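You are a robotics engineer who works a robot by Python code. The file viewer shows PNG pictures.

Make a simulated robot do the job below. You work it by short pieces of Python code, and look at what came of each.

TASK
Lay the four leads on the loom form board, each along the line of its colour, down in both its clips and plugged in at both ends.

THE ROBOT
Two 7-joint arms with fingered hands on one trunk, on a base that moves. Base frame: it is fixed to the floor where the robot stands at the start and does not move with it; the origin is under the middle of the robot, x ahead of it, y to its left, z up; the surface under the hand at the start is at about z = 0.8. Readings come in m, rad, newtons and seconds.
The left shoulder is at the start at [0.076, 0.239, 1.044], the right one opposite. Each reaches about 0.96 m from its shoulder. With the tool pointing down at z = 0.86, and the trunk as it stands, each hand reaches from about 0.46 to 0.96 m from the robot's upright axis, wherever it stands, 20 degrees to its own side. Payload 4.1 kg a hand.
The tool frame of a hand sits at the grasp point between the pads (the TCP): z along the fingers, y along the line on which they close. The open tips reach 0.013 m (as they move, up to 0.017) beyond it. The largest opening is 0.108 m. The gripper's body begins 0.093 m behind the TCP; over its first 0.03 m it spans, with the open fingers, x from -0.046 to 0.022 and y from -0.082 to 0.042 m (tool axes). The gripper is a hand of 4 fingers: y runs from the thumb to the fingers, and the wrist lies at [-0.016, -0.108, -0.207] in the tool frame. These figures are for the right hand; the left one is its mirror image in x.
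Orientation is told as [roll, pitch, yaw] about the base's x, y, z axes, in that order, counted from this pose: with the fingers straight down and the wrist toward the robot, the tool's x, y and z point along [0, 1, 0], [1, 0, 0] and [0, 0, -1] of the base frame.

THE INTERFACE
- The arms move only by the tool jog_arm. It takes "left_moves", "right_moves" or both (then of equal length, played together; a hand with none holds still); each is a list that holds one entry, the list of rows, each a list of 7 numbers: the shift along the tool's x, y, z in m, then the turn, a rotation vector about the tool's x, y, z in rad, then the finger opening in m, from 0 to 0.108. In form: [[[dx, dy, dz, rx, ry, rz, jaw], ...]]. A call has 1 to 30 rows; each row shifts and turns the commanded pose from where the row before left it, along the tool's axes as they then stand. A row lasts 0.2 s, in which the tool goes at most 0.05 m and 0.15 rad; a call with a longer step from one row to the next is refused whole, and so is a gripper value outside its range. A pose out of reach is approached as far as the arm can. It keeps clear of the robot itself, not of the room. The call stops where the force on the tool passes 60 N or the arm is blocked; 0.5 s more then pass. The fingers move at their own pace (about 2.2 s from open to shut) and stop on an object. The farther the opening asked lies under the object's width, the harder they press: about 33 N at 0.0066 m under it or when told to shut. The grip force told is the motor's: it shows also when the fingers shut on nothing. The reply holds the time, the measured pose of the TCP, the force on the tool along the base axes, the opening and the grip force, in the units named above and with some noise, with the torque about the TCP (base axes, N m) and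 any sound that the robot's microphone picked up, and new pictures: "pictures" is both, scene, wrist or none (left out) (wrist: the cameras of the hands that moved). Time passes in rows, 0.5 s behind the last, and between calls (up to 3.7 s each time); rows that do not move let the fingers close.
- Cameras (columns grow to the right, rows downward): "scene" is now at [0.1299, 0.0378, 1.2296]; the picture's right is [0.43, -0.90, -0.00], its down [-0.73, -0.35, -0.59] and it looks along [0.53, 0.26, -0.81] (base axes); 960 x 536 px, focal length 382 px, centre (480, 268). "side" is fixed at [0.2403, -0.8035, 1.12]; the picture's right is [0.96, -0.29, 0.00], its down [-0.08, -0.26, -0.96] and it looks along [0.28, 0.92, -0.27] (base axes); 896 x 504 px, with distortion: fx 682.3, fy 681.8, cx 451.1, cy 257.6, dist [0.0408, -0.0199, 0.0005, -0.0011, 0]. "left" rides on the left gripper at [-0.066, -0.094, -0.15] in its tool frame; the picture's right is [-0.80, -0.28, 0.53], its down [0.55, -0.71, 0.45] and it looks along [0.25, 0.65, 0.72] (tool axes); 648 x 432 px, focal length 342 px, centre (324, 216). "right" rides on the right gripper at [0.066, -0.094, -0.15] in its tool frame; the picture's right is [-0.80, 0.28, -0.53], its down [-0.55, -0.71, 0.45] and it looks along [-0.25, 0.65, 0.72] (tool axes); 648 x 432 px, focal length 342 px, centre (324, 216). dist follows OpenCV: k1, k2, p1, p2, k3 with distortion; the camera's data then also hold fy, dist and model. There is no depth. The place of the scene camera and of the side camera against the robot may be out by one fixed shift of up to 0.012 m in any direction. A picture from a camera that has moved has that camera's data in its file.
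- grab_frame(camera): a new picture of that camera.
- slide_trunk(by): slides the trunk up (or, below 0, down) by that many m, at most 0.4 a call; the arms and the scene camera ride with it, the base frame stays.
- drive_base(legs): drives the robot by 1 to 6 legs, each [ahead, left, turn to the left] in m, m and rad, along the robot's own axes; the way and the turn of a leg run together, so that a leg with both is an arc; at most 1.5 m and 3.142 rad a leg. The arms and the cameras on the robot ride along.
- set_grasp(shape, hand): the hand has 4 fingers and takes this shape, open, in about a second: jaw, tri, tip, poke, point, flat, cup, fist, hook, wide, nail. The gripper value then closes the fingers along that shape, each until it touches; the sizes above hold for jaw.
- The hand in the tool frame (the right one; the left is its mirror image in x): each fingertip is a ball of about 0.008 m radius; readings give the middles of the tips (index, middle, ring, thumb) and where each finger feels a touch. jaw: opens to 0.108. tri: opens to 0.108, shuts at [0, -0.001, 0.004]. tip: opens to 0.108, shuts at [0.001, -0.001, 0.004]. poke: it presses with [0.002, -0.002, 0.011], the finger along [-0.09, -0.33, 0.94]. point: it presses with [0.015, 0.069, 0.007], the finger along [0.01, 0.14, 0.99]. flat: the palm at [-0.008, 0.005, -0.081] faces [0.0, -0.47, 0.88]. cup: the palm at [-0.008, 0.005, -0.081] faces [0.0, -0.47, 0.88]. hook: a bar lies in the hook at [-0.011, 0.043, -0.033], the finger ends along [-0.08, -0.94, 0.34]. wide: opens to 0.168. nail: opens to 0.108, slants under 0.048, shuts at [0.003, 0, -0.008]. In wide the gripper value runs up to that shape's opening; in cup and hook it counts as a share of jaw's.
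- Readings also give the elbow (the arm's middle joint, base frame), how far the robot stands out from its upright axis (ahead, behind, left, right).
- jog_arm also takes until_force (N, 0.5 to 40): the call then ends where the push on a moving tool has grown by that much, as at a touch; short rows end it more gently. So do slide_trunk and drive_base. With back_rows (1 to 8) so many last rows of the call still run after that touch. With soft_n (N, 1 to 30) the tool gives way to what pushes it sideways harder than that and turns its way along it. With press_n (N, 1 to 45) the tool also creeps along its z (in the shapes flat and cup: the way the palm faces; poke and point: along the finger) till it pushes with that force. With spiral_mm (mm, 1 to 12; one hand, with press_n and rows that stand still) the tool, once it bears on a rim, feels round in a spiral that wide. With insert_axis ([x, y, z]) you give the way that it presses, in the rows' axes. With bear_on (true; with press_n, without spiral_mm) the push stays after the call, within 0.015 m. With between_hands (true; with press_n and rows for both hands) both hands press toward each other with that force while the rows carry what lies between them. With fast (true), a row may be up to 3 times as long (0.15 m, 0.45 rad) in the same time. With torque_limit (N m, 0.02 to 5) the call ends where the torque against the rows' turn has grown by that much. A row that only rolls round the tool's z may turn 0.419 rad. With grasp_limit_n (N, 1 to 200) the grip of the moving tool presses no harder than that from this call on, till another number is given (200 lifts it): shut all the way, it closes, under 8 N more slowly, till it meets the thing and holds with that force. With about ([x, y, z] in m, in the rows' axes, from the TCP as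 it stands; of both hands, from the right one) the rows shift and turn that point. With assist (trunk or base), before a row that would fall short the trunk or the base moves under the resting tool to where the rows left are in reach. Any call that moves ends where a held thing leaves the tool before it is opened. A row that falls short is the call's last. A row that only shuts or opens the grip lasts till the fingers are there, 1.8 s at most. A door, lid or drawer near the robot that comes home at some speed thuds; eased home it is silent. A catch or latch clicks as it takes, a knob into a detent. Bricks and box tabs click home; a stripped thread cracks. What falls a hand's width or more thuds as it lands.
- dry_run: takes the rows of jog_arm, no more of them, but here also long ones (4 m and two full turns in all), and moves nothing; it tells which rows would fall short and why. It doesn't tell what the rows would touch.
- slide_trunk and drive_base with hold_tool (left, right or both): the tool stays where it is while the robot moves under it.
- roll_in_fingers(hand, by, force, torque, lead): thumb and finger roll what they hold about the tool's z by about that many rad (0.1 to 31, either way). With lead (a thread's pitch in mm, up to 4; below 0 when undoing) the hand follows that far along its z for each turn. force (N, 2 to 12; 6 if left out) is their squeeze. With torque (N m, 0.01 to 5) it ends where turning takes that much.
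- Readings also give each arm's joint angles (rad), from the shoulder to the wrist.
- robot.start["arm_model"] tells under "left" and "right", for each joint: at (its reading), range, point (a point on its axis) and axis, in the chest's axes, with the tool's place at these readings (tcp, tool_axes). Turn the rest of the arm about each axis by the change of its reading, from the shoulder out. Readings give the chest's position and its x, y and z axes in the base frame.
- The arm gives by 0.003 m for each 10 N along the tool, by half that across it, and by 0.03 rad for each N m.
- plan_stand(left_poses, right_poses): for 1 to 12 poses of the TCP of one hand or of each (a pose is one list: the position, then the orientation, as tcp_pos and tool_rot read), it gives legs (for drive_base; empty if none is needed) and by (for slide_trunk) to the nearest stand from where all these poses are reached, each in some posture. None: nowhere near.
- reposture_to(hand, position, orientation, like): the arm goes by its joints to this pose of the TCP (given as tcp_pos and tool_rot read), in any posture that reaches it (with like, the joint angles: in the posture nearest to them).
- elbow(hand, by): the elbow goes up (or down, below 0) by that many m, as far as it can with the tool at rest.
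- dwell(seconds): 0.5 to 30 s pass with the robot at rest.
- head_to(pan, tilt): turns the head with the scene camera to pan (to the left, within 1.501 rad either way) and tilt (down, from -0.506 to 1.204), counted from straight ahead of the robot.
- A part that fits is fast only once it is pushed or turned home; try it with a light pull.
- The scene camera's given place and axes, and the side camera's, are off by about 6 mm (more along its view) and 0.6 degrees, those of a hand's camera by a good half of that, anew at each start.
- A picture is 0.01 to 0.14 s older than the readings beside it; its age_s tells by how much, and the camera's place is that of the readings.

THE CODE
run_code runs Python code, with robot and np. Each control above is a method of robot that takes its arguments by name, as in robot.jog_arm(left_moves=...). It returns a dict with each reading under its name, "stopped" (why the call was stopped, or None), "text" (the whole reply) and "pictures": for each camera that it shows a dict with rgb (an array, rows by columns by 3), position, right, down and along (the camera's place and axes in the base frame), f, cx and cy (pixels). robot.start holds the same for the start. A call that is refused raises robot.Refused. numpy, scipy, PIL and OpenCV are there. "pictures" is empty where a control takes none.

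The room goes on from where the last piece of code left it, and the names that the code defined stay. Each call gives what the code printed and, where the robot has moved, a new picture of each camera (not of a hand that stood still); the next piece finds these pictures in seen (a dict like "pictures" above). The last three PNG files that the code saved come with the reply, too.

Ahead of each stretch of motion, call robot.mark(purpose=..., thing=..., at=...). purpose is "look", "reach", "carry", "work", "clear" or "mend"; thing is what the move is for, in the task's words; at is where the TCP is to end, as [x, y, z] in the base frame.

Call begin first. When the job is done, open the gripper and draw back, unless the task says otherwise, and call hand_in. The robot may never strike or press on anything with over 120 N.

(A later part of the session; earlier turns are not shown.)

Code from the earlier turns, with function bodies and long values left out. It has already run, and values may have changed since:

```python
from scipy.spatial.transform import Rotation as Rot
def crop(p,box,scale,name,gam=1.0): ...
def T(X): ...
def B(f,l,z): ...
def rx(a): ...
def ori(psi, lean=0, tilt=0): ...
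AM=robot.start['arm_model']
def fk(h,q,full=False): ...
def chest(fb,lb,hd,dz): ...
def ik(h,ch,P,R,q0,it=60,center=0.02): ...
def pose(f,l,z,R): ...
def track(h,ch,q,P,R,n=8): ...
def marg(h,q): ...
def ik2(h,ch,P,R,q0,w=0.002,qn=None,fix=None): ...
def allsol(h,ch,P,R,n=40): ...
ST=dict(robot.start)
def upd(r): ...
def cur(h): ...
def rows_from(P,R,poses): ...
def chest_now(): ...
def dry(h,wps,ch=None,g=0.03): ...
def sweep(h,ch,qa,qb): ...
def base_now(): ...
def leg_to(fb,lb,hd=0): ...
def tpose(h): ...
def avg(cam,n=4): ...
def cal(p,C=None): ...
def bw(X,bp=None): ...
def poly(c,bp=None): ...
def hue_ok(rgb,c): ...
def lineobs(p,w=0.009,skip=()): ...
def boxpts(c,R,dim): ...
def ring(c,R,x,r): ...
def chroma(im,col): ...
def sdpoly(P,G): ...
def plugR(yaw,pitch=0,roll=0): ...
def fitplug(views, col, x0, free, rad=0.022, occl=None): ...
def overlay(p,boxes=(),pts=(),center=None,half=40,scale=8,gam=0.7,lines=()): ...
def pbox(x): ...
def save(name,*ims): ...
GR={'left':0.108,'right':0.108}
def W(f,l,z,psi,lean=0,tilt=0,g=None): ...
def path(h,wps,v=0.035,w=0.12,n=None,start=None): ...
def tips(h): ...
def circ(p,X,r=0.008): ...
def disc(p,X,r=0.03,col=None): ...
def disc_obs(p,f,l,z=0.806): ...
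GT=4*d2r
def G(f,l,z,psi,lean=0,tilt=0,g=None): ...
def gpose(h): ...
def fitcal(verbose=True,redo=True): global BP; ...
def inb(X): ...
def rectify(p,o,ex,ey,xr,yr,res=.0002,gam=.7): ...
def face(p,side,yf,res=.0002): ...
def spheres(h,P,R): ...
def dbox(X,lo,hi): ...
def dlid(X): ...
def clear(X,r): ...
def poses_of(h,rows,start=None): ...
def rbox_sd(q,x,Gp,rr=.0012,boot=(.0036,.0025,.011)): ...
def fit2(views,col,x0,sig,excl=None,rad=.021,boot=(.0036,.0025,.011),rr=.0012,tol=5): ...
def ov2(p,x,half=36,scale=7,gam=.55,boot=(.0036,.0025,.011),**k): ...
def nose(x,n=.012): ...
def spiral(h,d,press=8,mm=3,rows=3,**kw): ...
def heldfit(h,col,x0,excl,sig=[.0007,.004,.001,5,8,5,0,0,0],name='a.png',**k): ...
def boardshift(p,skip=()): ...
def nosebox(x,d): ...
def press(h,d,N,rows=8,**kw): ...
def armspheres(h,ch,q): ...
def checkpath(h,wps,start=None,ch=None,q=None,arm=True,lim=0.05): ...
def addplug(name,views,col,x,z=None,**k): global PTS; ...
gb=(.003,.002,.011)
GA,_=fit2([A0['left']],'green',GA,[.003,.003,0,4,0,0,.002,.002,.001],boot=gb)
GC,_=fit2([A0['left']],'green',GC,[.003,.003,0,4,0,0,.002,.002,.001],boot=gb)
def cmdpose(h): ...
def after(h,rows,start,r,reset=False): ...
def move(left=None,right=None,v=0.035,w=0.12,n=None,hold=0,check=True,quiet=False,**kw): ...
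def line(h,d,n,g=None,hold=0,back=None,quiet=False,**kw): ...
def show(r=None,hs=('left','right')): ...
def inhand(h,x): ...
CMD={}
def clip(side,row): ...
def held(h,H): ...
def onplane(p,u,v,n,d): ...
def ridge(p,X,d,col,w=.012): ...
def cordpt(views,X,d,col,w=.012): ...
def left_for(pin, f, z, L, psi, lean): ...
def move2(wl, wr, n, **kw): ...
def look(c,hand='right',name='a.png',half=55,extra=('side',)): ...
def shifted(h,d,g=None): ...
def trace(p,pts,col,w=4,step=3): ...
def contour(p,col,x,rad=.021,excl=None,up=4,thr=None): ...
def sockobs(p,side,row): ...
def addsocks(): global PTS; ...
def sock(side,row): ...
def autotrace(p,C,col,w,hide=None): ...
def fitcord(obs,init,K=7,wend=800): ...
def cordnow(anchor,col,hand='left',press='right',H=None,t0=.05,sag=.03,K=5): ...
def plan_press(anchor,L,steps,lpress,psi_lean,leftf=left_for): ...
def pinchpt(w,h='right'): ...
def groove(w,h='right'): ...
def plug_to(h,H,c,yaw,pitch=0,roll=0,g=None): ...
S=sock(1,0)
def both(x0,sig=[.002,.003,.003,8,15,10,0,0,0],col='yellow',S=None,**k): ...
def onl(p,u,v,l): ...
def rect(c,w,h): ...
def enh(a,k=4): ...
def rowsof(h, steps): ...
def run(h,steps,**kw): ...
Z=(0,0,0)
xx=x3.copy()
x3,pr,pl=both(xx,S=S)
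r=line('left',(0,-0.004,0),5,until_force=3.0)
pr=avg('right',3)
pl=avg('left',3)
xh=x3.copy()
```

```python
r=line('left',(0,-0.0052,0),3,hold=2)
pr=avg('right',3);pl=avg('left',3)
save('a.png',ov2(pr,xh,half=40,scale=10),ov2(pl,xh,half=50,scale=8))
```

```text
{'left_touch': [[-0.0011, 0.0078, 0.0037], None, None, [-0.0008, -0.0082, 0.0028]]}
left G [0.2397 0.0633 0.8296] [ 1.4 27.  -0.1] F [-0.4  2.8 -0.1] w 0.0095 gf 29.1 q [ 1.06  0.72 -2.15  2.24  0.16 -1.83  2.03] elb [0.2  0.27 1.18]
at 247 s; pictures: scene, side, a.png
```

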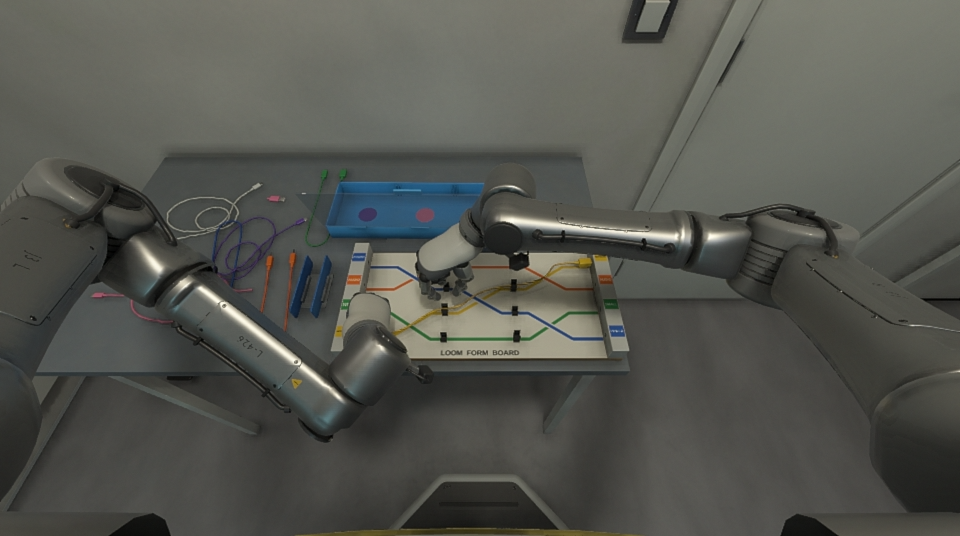

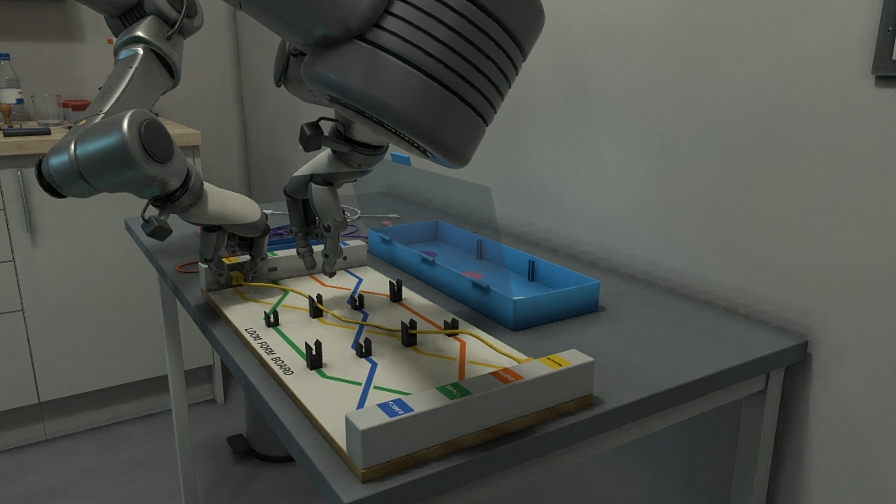

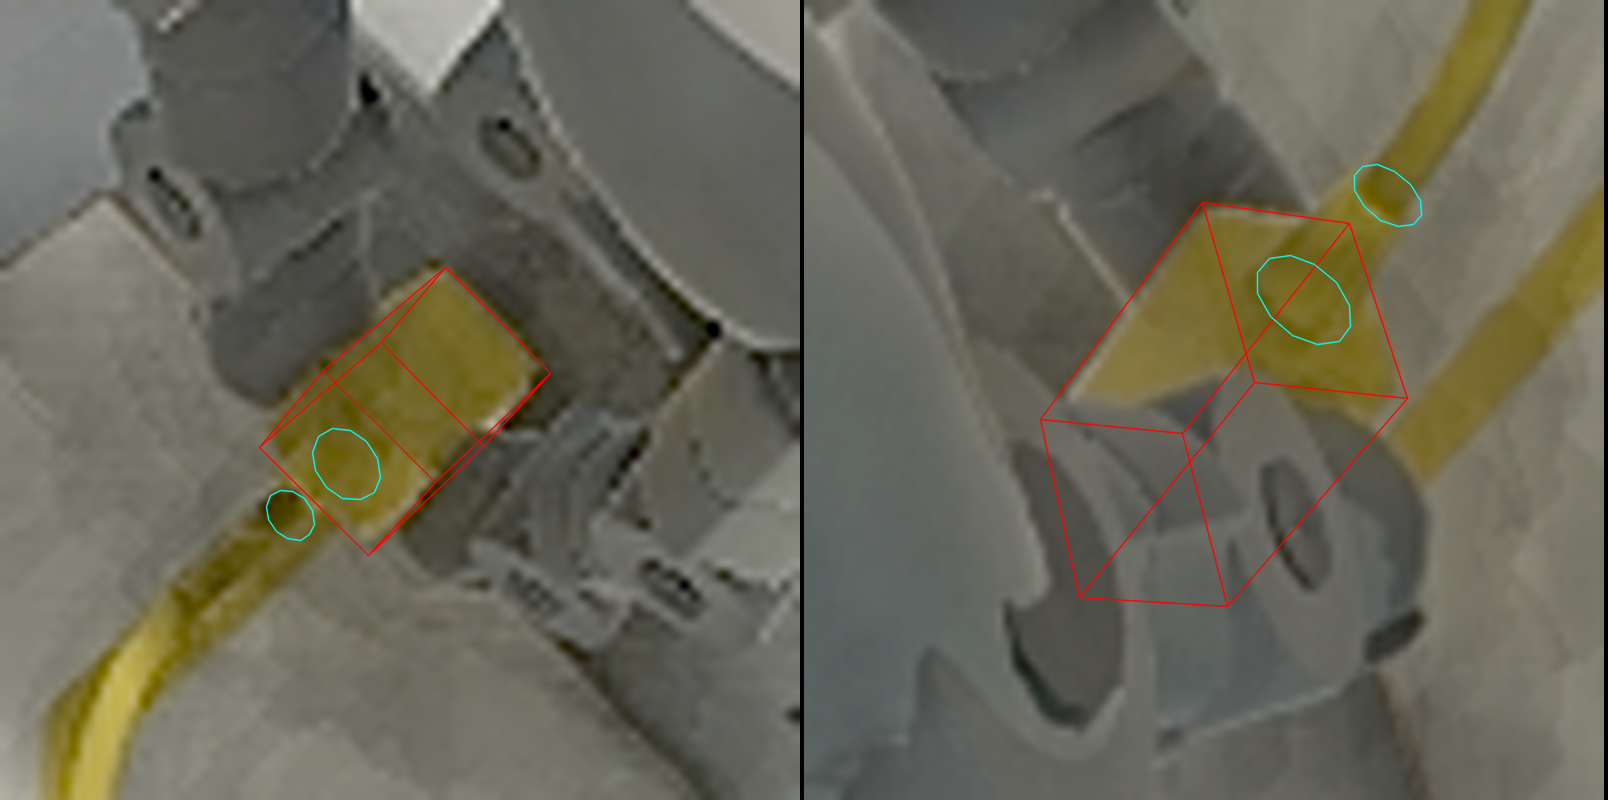

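```python
print(ST['trunk travel left (down, up)'],base_now(),T(chest_now()[0]))
def chest_at(fb,lb,dz=0):
    c,Rc=chest_now();b,_=base_now();return c+B(fb-b[0],lb-b[1],dz),Rc
def margin(h,q):
    rg=np.array(AM[h]['range']);return float(np.minimum(q-rg[:,0],rg[:,1]-q).min())
def follow(h,ch,wps,q=None,start=None,verbose=True,w=.003):
    q=np.array(ST[h+'_joint angles']) if q is None else q;P,R=cur(h) if start is None else start[:2]
    for wp in wps:
        n=int(max(np.linalg.norm(wp[0]-P)/.04,Rot.from_matrix(R.T@wp[1]).magnitude()/.15))+1;rv=Rot.from_matrix(R.T@wp[1]).as_rotvec();em=0;m={};mg=9
        for k in range(1,n+1):
            Pk=P+(wp[0]-P)*k/n;Rk=R@Rot.from_rotvec(rv*k/n).as_matrix();q,e,pts=ik2(h,ch,Pk,Rk,q,w=w);em=max(em,e);mg=min(mg,margin(h,q))
            for pre,(X,r) in(('',spheres(h,Pk,Rk)),('arm-',armspheres(h,ch,q))):
                for kk,v in clear(X,r).items(): m[pre+kk]=min(m.get(pre+kk,9),v)
        P,R=wp[:2]
        if verbose: print(np.round(T(P),3),'err %.4f marg %.2f'%(em,mg),'q',np.round(q,2),'elb',np.round(pts[3],2),{k:round(v,3) for k,v in m.items() if v<.04})
    return q
b0,_=base_now()
for fb,lb in[(0,-.05),(0,.05)]:
    ch=chest_at(fb,lb);d=B(fb-b0[0],lb-b0[1],0)
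    w0=G(0.27,0.17,0.95,-30,15,0)
    q=follow('left',chest_now(),[G(.24,.05,.88,0,25),w0],verbose=False)
    print(fb,lb)
    follow('left',ch,[G(.55,.27,.97,-70,15),G(.70,.21,.90,-90,15),G(.699,.1987,.808,-90,15),G(.66,.23,1.0,-90,30),G(.62,.25,1.2,-80,45,10),G(.60,.26,1.40,-70,55,20),G(.42,.26,1.42,-50,45,30)],q=q,start=(w0[0]+d,w0[1]))
```

```text
[-0.818, 0.122] (array([-0.1891, -0.1495]), np.float64(-0.24580154708551233)) [-0.1856 -0.1513  1.3105]
0 -0.05
[0.549 0.27  0.974] err 0.0000 marg 0.25 q [ 1.18  1.49 -1.85  1.87 -0.47  0.22  1.35] elb [0.24 0.53 1.36] {}
[0.699 0.21  0.904] err 0.0000 marg 0.75 q [ 1.15  0.97 -1.76  1.1  -0.31  0.72  1.03] elb [0.38 0.43 1.25] {'wall': 0.039}
[0.698 0.199 0.812] err 0.0000 marg 0.82 q [ 1.01  0.8  -1.73  0.88 -0.25  0.73  0.89] elb [0.38 0.39 1.18] {'wall': 0.04}
[0.658 0.23  1.003] err 0.0000 marg 0.86 q [ 1.14  1.29 -1.64  1.58 -0.42  0.44  0.97] elb [0.3  0.5  1.32] {}
[0.617 0.25  1.203] err 0.0000 marg 0.49 q [ 1.08  1.68 -1.35  2.02 -0.31  0.18  0.99] elb [0.18 0.55 1.39] {}
[0.597 0.26  1.402] err 0.0002 marg 0.41 q [ 1.7   1.87 -1.54  2.04 -0.99  0.19  2.  ] elb [0.12 0.54 1.45] {}
[0.417 0.259 1.422] err 0.0007 marg 0.03 q [ 1.25  2.48 -0.88  2.46 -1.34  0.16  2.97] elb [-0.09  0.47  1.5 ] {}
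0 0.05
[0.549 0.27  0.974] err 0.0000 marg 0.22 q [ 1.44  1.3  -2.13  1.99 -0.42 -0.05  1.46] elb [0.32 0.59 1.37] {}
[0.699 0.21  0.904] err 0.0000 marg 0.53 q [ 1.25  0.85 -1.87  1.2  -0.27  0.53  1.12] elb [0.41 0.48 1.27] {'wall': 0.039}
[0.698 0.199 0.812] err 0.0000 marg 0.71 q [ 1.09  0.7  -1.82  0.99 -0.22  0.55  0.98] elb [0.41 0.45 1.19] {'wall': 0.04}
[0.658 0.23  1.003] err 0.0000 marg 0.74 q [ 1.32  1.15 -1.82  1.68 -0.41  0.22  1.1 ] elb [0.36 0.56 1.33] {}
[0.617 0.25  1.203] err 0.0000 marg 0.39 q [ 1.57  1.52 -1.85  2.13 -0.43 -0.09  1.22] elb [0.25 0.62 1.43] {}
[0.597 0.26  1.402] err 0.0000 marg 0.17 q [ 2.29  1.66 -2.22  2.34  0.06 -0.36  1.02] elb [0.18 0.61 1.51] {}
[0.417 0.259 1.422] err 0.1350 marg 0.03 q [ 2.57  1.92 -2.54  2.48 -0.28 -0.36  1.45] elb [0.1  0.65 1.45] {}
at 247 s; pictures: none, as the robot has not moved
```

```python
wl=[G(.24,.052,.875,0,25,0,.03),G(.27,.11,.95,-25,20,0,.05),G(.33,.21,1.0,-70,15,0,.08)]
wr=[G(.30,-.11,.95,95,0,0,.03),G(.29,-.24,1.07,55,0,10,.04)]
ql=follow('left',chest_now(),wl);qr=follow('right',chest_now(),wr)
for k in np.linspace(0,1,5):
    d=B(k*(0-b0[0]),k*(-.05-b0[1]),0);ch=chest_at(b0[0]+k*(0-b0[0]),b0[1]+k*(-.05-b0[1]))
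    for h,w,q in(('left',wl[-1],ql),('right',wr[-1],qr)):
        m=clear(*spheres(h,w[0]+d,w[1]));m2=clear(*armspheres(h,ch,q));print(k,h,round(min(m.values()),3),round(min(m2.values()),3))
```

```text
[0.24  0.05  0.879] err 0.0000 marg 0.16 q [ 1.13  0.77 -2.13  2.36  0.17 -1.85  2.01] elb [0.21 0.27 1.21] {'Lblk': 0.015}
[0.269 0.109 0.954] err 0.0000 marg 0.06 q [ 1.34  1.24 -2.3   2.46 -0.21 -1.19  1.69] elb [0.13 0.39 1.34] {}
[0.329 0.21  1.004] err 0.0001 marg 0.11 q [ 1.25  1.64 -1.94  1.95 -0.35  0.27  1.2 ] elb [0.01 0.45 1.39] {}
[ 0.3   -0.11   0.954] err 0.0000 marg 0.47 q [ 0.91  0.64 -1.13  2.04  1.25 -0.98 -0.24] elb [ 0.2  -0.55  1.14] {}
[ 0.289 -0.241  1.074] err 0.0006 marg 0.03 q [ 1.17  1.26 -1.58  2.48  0.36 -0.61  1.1 ] elb [ 0.13 -0.7   1.32] {}
0.0 left 0.108 0.26
0.0 right 0.17 0.302
0.25 left 0.068 0.245
0.25 right 0.132 0.29
0.5 left 0.052 0.239
0.5 right 0.102 0.255
0.75 left 0.07 0.242
0.75 right 0.084 0.221
1.0 left 0.109 0.253
1.0 right 0.079 0.194
at 247 s; pictures: none, as the robot has not moved
```

```python
robot.mark(purpose='clear',thing='yellow lead',at=[float(v) for v in wl[-1][0]])
r=run('left',[((0,.0015,0),.026)]);CMD['left']=None
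wr=[G(.30,-.11,.95,95,0,0,.03),G(.325,-.19,1.08,62,0,5,.04)]
r=move(left=wl,right=wr,grasp_limit_n=200)
r=upd(robot.set_grasp(shape='nail',hand='left'));GR['left']=ST['left_gripper_width'];print(ST['left_fingertips'],GR)
pc=avg('scene',4);ps=avg('side',4);pl=avg('left',3)
crop(pc,(140,140,640,380),3,'a.png',.8);crop(ps,(180,230,620,480),3,'b.png',.8)
```

```text
{'left_touch': [[-0.001, 0.0068, 0.0042], None, None, [0.0001, -0.0086, 0.0027]]}
left G [0.239  0.0611 0.8307] [ 1.5 26.9 -0.2] F [-0.7  0.2 -0.2] w 0.0153 gf 0.0 q [ 1.07  0.72 -2.15  2.24  0.15 -1.83  2.03] elb [0.2  0.27 1.18]
left G [0.3281 0.21   1.0005] [-70.   15.3   0. ] F [-0.8  0.1 -0.4] w 0.0829 gf 0.1 q [ 1.31  1.65 -2.01  1.98 -0.3   0.25  1.14] elb [0.01 0.44 1.39]
right G [ 0.3237 -0.1909  1.077 ] [62.1  0.   4.9] F [ 0.2 -1.  -0.7] w 0.0376 gf 0.0 q [ 0.83  0.87 -0.87  2.38  0.95 -1.11  0.45] elb [ 0.15 -0.63  1.17]
[[-0.0001, 0.0611, 0.0029], [0.0093, -0.0044, -0.051], [0.027, -0.0076, -0.0599], [0.0073, -0.0615, 0.0017]] {'left': 0.1016, 'right': 0.039999999999999994}
at 252 s; pictures: scene, right, left, side, a.png, b.png
```

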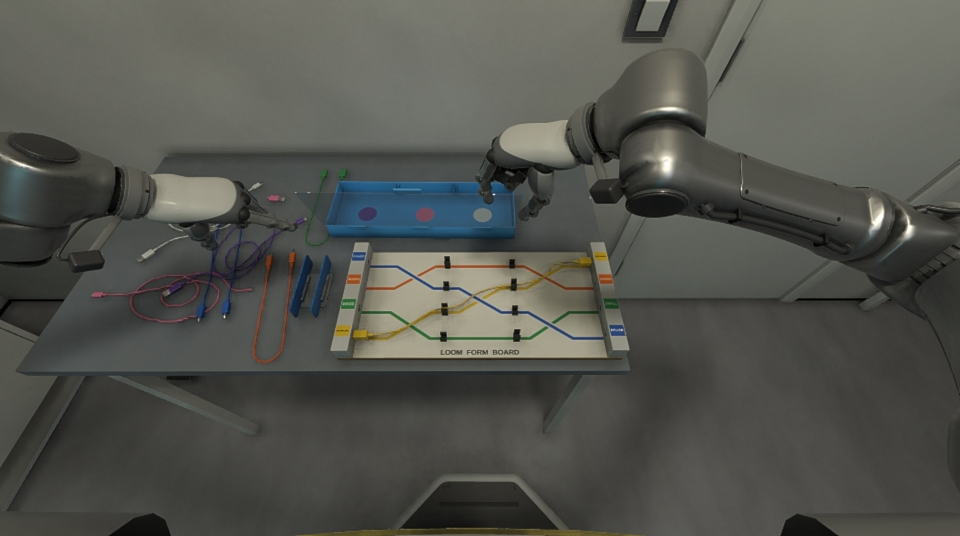

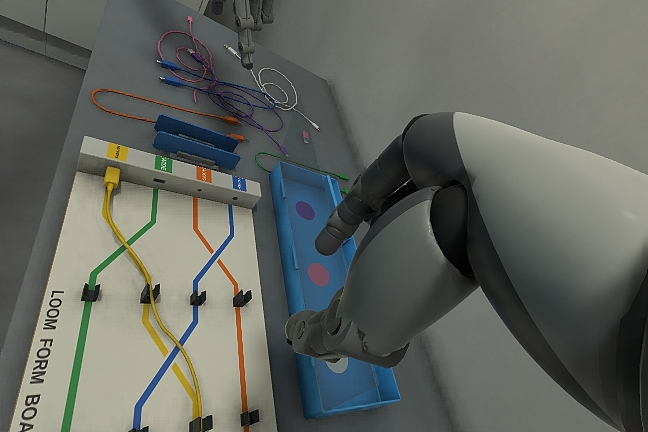

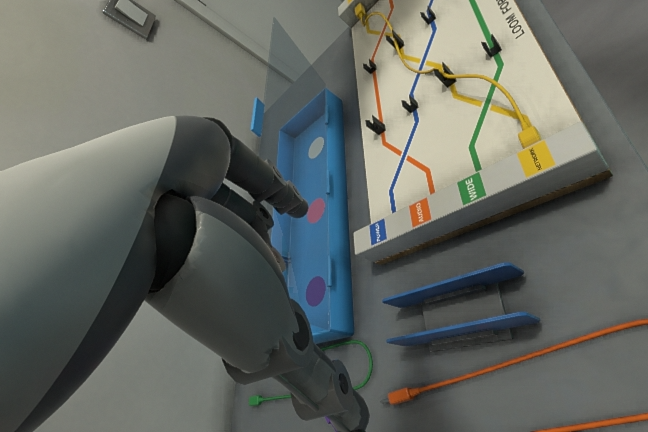

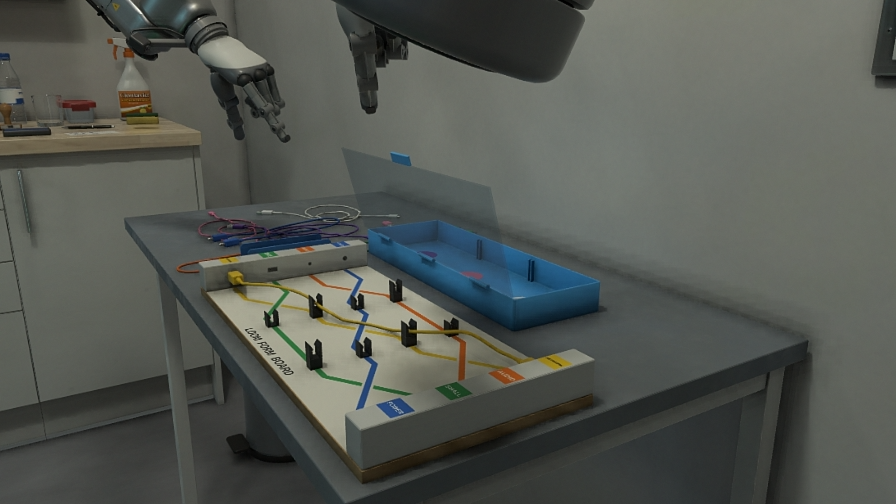

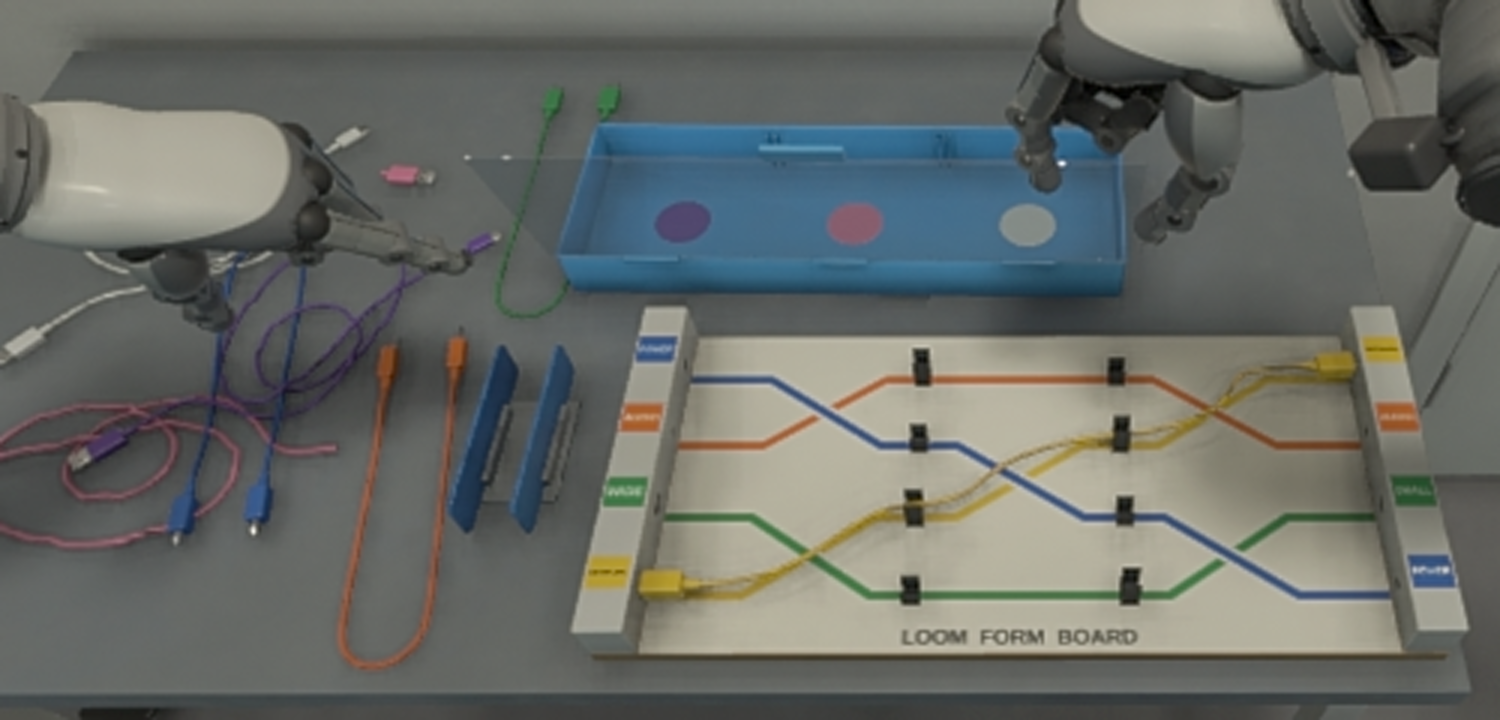

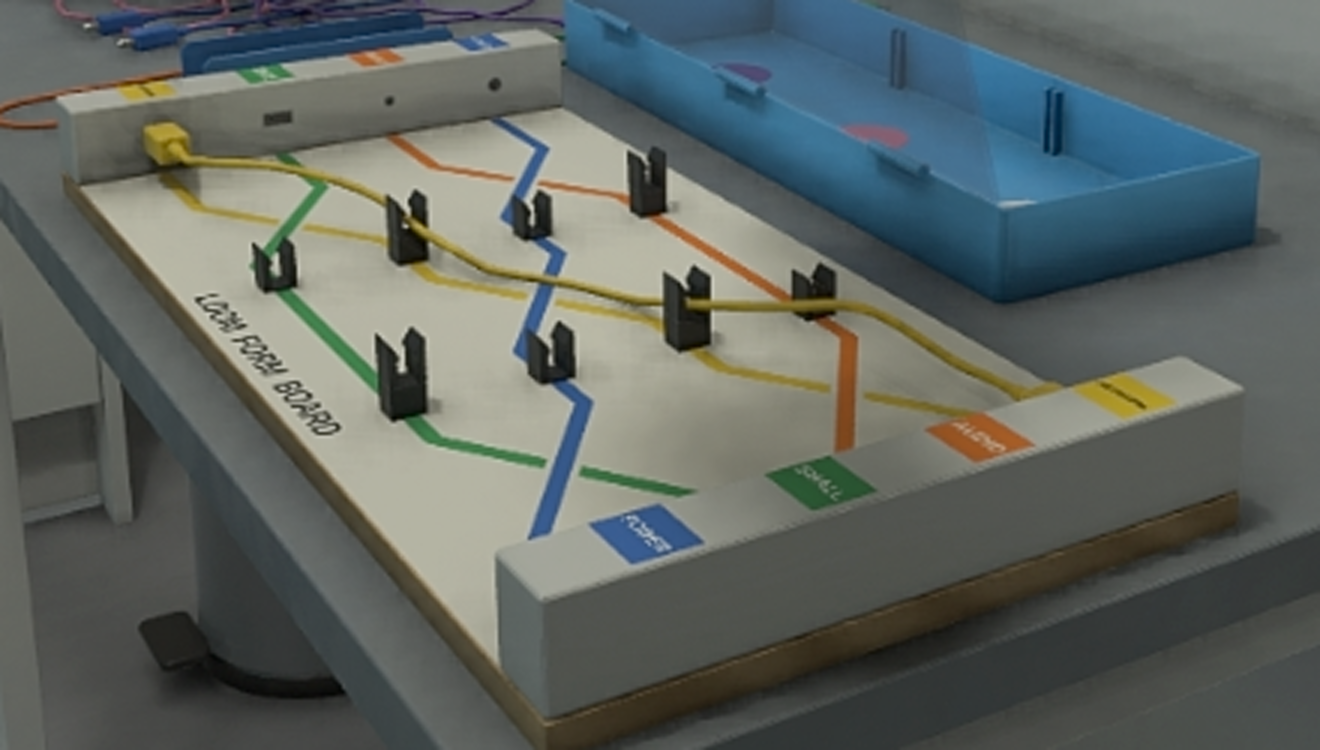

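```python
robot.mark(purpose='reach',thing='green lead, wide plug',at=[float(v) for v in B(.70,.199,.81)])
r=upd(robot.drive_base(legs=[leg_to(0.0,-0.03)]));CMD={};show(r);print(base_now(),ST['stands out'])
ch=chest_now()
follow('left',ch,[G(.63,.25,.93,-85,15),G(.690,.200,.86,-89,15),G(.699,.1987,.81,-89,15)])
```

```text
left G [0.5153 0.3328 1.0001] [-69.5  15.3  -0. ] F [-0.2  0.5  0.5] w 0.1037 gf 0.1 q [ 1.31  1.65 -2.02  1.98 -0.3   0.25  1.14] elb [0.19 0.56 1.39]
right G [ 0.5137 -0.0675  1.0787] [62.5 -0.3  5.2] F [-0.3 -0.2  0.1] w 0.0377 gf 0.0 q [ 0.83  0.87 -0.87  2.38  0.94 -1.11  0.45] elb [ 0.35 -0.51  1.17]
(array([-0.0035, -0.033 ]), np.float64(0.269860468532229)) [0.567, 0.289, 0.677, 0.554]
[0.629 0.25  0.934] err 0.0000 marg 0.58 q [ 1.26  1.19 -1.93  1.52 -0.2   0.46  1.01] elb [0.33 0.5  1.32] {}
[0.689 0.2   0.864] err 0.0000 marg 0.65 q [ 1.18  0.9  -1.91  1.15 -0.12  0.58  0.91] elb [0.39 0.43 1.25] {}
[0.698 0.199 0.814] err 0.0000 marg 0.67 q [ 1.09  0.79 -1.89  0.97 -0.08  0.63  0.84] elb [0.39 0.4  1.2 ] {}
at 254 s; pictures: scene, right, left, side
```

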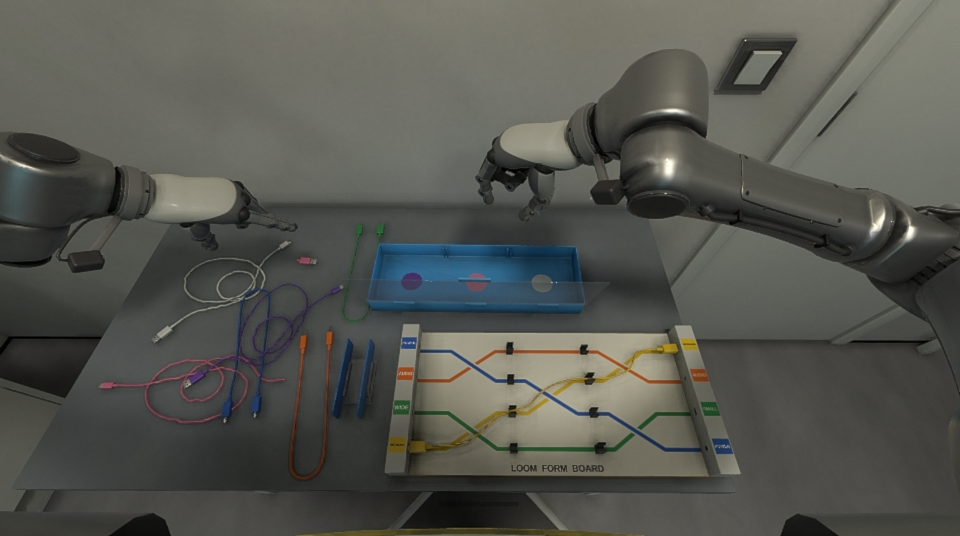

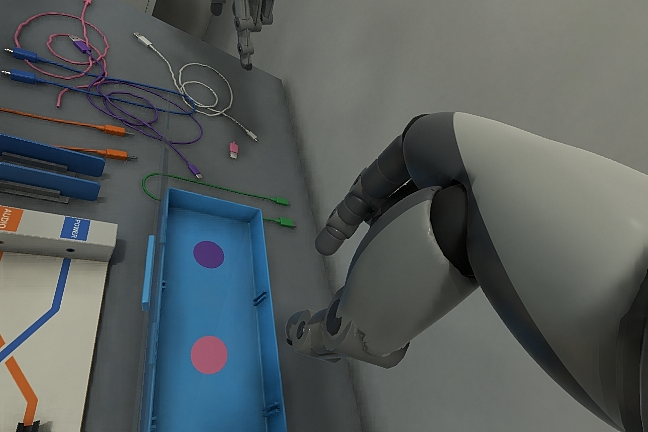

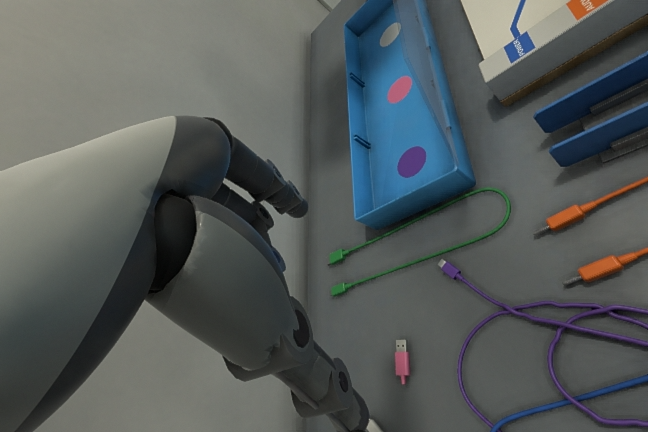

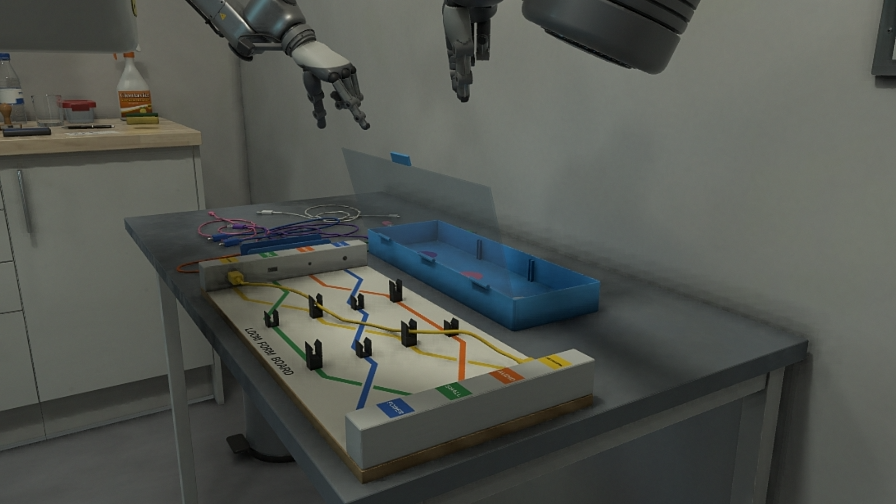

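```python
K1={c:avg(c,5) for c in('scene','left','right','side')}
vs=[K1['scene'],K1['left'],K1['right']]
ga,sd=fit2(vs,'green',GA,[.004,.004,0,5,0,0,0,0,0],boot=gb,rad=.019);print(ga,sd)
ims=[ov2(p,ga,half=24,scale=10,boot=gb) for p in vs]
gc,sd=fit2(vs,'green',GC,[.004,.004,0,5,0,0,0,0,0],boot=gb,rad=.019);print(gc,sd)
save('a.png',*ims);save('b.png',*[ov2(p,gc,half=24,scale=10,boot=gb) for p in vs])
r=move(left=[G(.63,.25,.93,-85,12,0,.045),G(.692,.199,.845,-89,10,0,.026)],hold=2)
print(ST['left_fingertips'],T(tips('left')))
pl=avg('left',4)
g2,sd=fit2([pl],'green',ga,[.004,.004,0,5,0,0,0,0,0],boot=gb,rad=.019);print(g2,sd)
save('c.png',ov2(pl,g2,half=70,scale=6,boot=gb))
```

```text
[0.7004 0.1988 0.804  0.8758 0.     0.     0.0249 0.0153 0.0081] [0.0005 0.0003 0.     1.83   0.     0.     0.     0.     0.    ]
[0.6994 0.2467 0.8035 0.9848 0.     0.     0.025  0.0126 0.0072] [0.0005 0.0003 0.     1.6939 0.     0.     0.     0.     0.    ]
left G [0.6919 0.1966 0.8468] [-88.9  10.2   0.3] F [ 0.3 -0.4 -0.3] w 0.0253 gf 0.0 q [ 1.18  0.84 -1.93  1.05 -0.12  0.68  0.98] elb [0.4  0.41 1.24]
[[-0.0023, 0.0205, -0.0063], [0.0093, -0.0044, -0.051], [0.0271, -0.0072, -0.0595], [0.0004, -0.0211, -0.0085]] [[0.688  0.1768 0.858 ]
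 [0.6912 0.2051 0.9021]
 [0.7072 0.2088 0.9134]
 [0.6899 0.2185 0.8576]]
[0.7005 0.1973 0.804  0.658  0.     0.     0.0249 0.0153 0.0081] [0.0001 0.0001 0.     0.7452 0.     0.     0.     0.     0.    ]
at 257 s; pictures: scene, left, side, a.png, b.png, c.png
```

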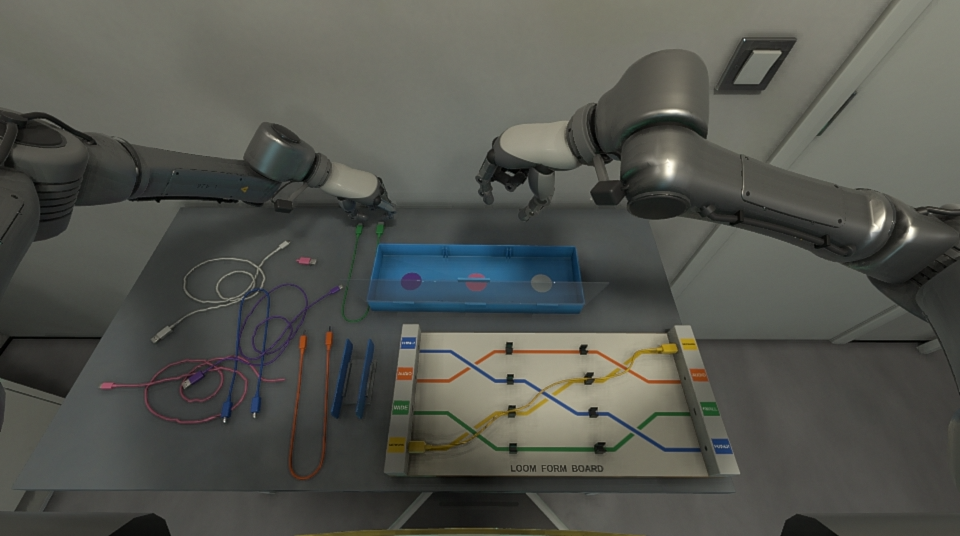

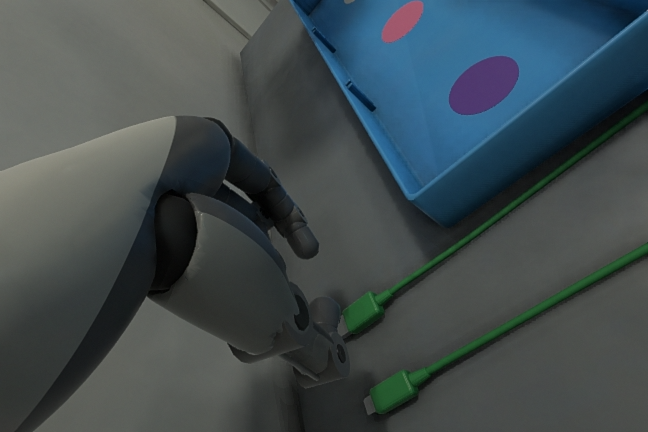

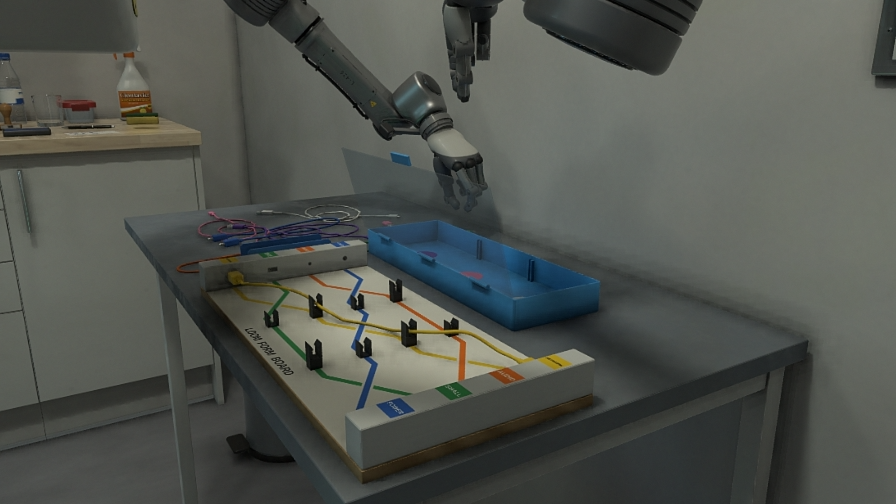

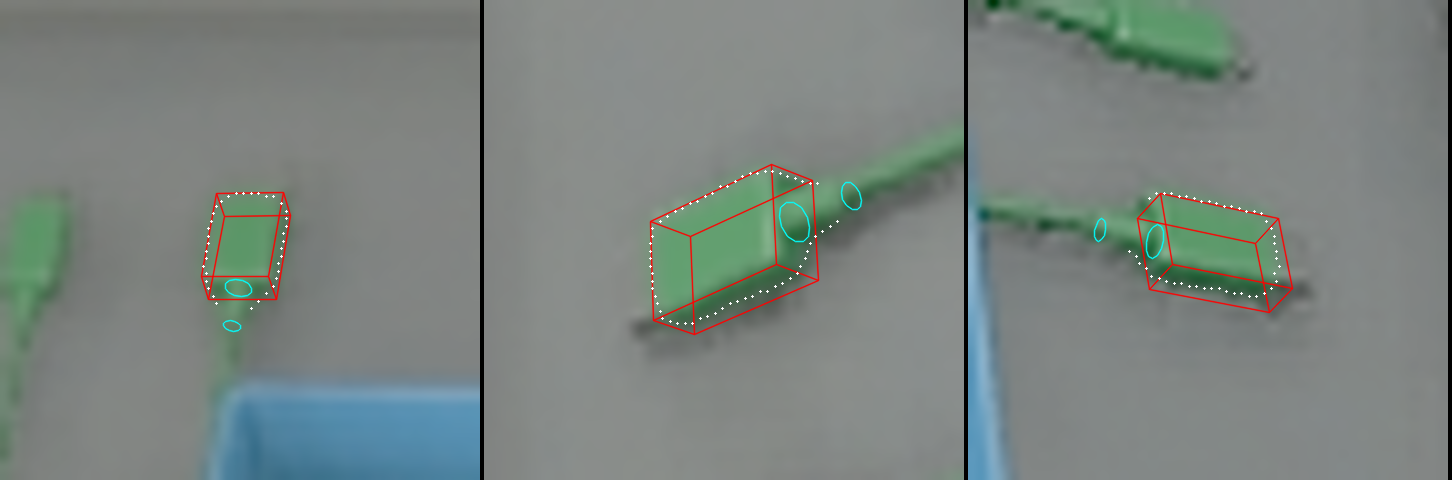

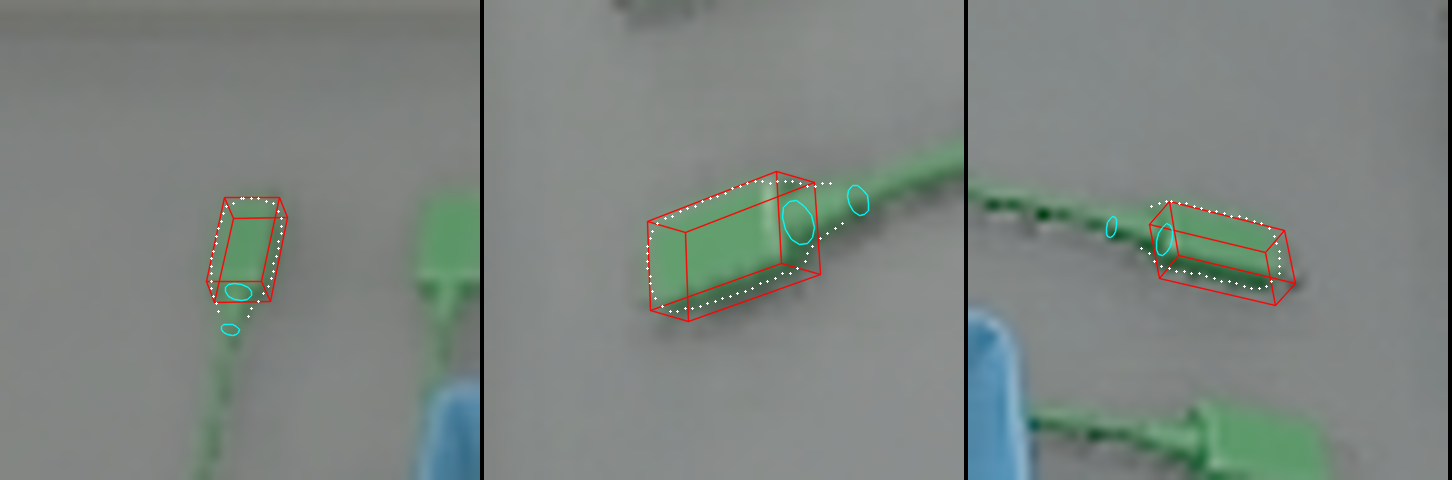

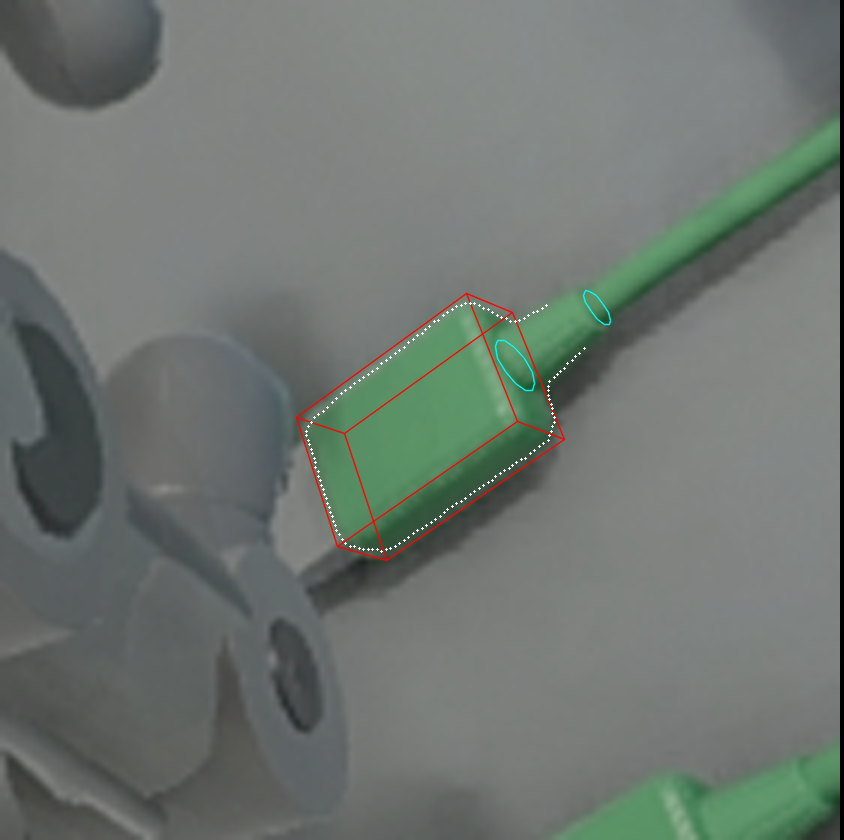

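```python
NO={'left':np.array([-.0015,0,-.0078]),'right':np.array([.0015,0,-.0078])}
def N(h,f,l,z,psi,lean=0,tilt=-4,g=None):
    R=ori(psi,lean,tilt)@rx(-GT);return (B(f,l,z)-R@NO[h],R,g)
def npose(h): P,R=cur(h);return T(P+R@NO[h])
r=move(left=[N('left',.6985,.1977,.828,-89.2,10),N('left',.6985,.1977,.815,-89.2,10)],v=.012,hold=1)
print(npose('left'))
r=line('left',(0,0,-.010),6,until_force=2.5)
print(npose('left'),T(tips('left')))
pl=avg('left',4)
g3,sd=fit2([pl],'green',g2,[.004,.004,0,5,0,0,0,0,0],boot=gb,rad=.019,tol=2.5);print(g3,sd)
tp=tips('left')
save('a.png',ov2(pl,g2,half=70,scale=7,boot=gb,pts=[tp[0],tp[3]]),ov2(avg('right',4),g2,half=30,scale=14,boot=gb,pts=[tp[0],tp[3]]))
save('b.png',ov2(avg('scene',4),g2,half=30,scale=14,boot=gb,pts=[tp[0],tp[3]]))
```

```text
left G [0.703  0.1973 0.8025] [-89.2   9.9  -3.9] F [-0.   0.6  0.7] w 0.0253 gf 0.1 q [ 1.14  0.72 -1.98  0.87 -0.11  0.71  0.97] elb [0.41 0.38 1.21]
[0.6995 0.1973 0.8138]
STOPPED stopped in row 5 (left hand): the force on the tool changed by as much as was asked; the comman
{'left_touch': [[-0.005, 0.0183, 0.001], None, None, None]}
left G [0.7023 0.1961 0.798 ] [-89.2   9.8  -3.9] F [-0.8 -0.3  1.3] w 0.0254 gf 0.1 q [ 1.14  0.71 -1.98  0.86 -0.11  0.71  0.96] elb [0.41 0.37 1.2 ]
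[0.6989 0.1961 0.8093] [[0.6997 0.1741 0.8085]
 [0.7021 0.2005 0.8537]
 [0.7182 0.2034 0.8651]
 [0.7006 0.2172 0.8103]]
[0.7002 0.1964 0.804  0.265  0.     0.     0.0249 0.0153 0.0081] [0.0002 0.0001 0.     0.9385 0.     0.     0.     0.     0.    ]
at 260 s; pictures: scene, left, side, a.png, b.png
```

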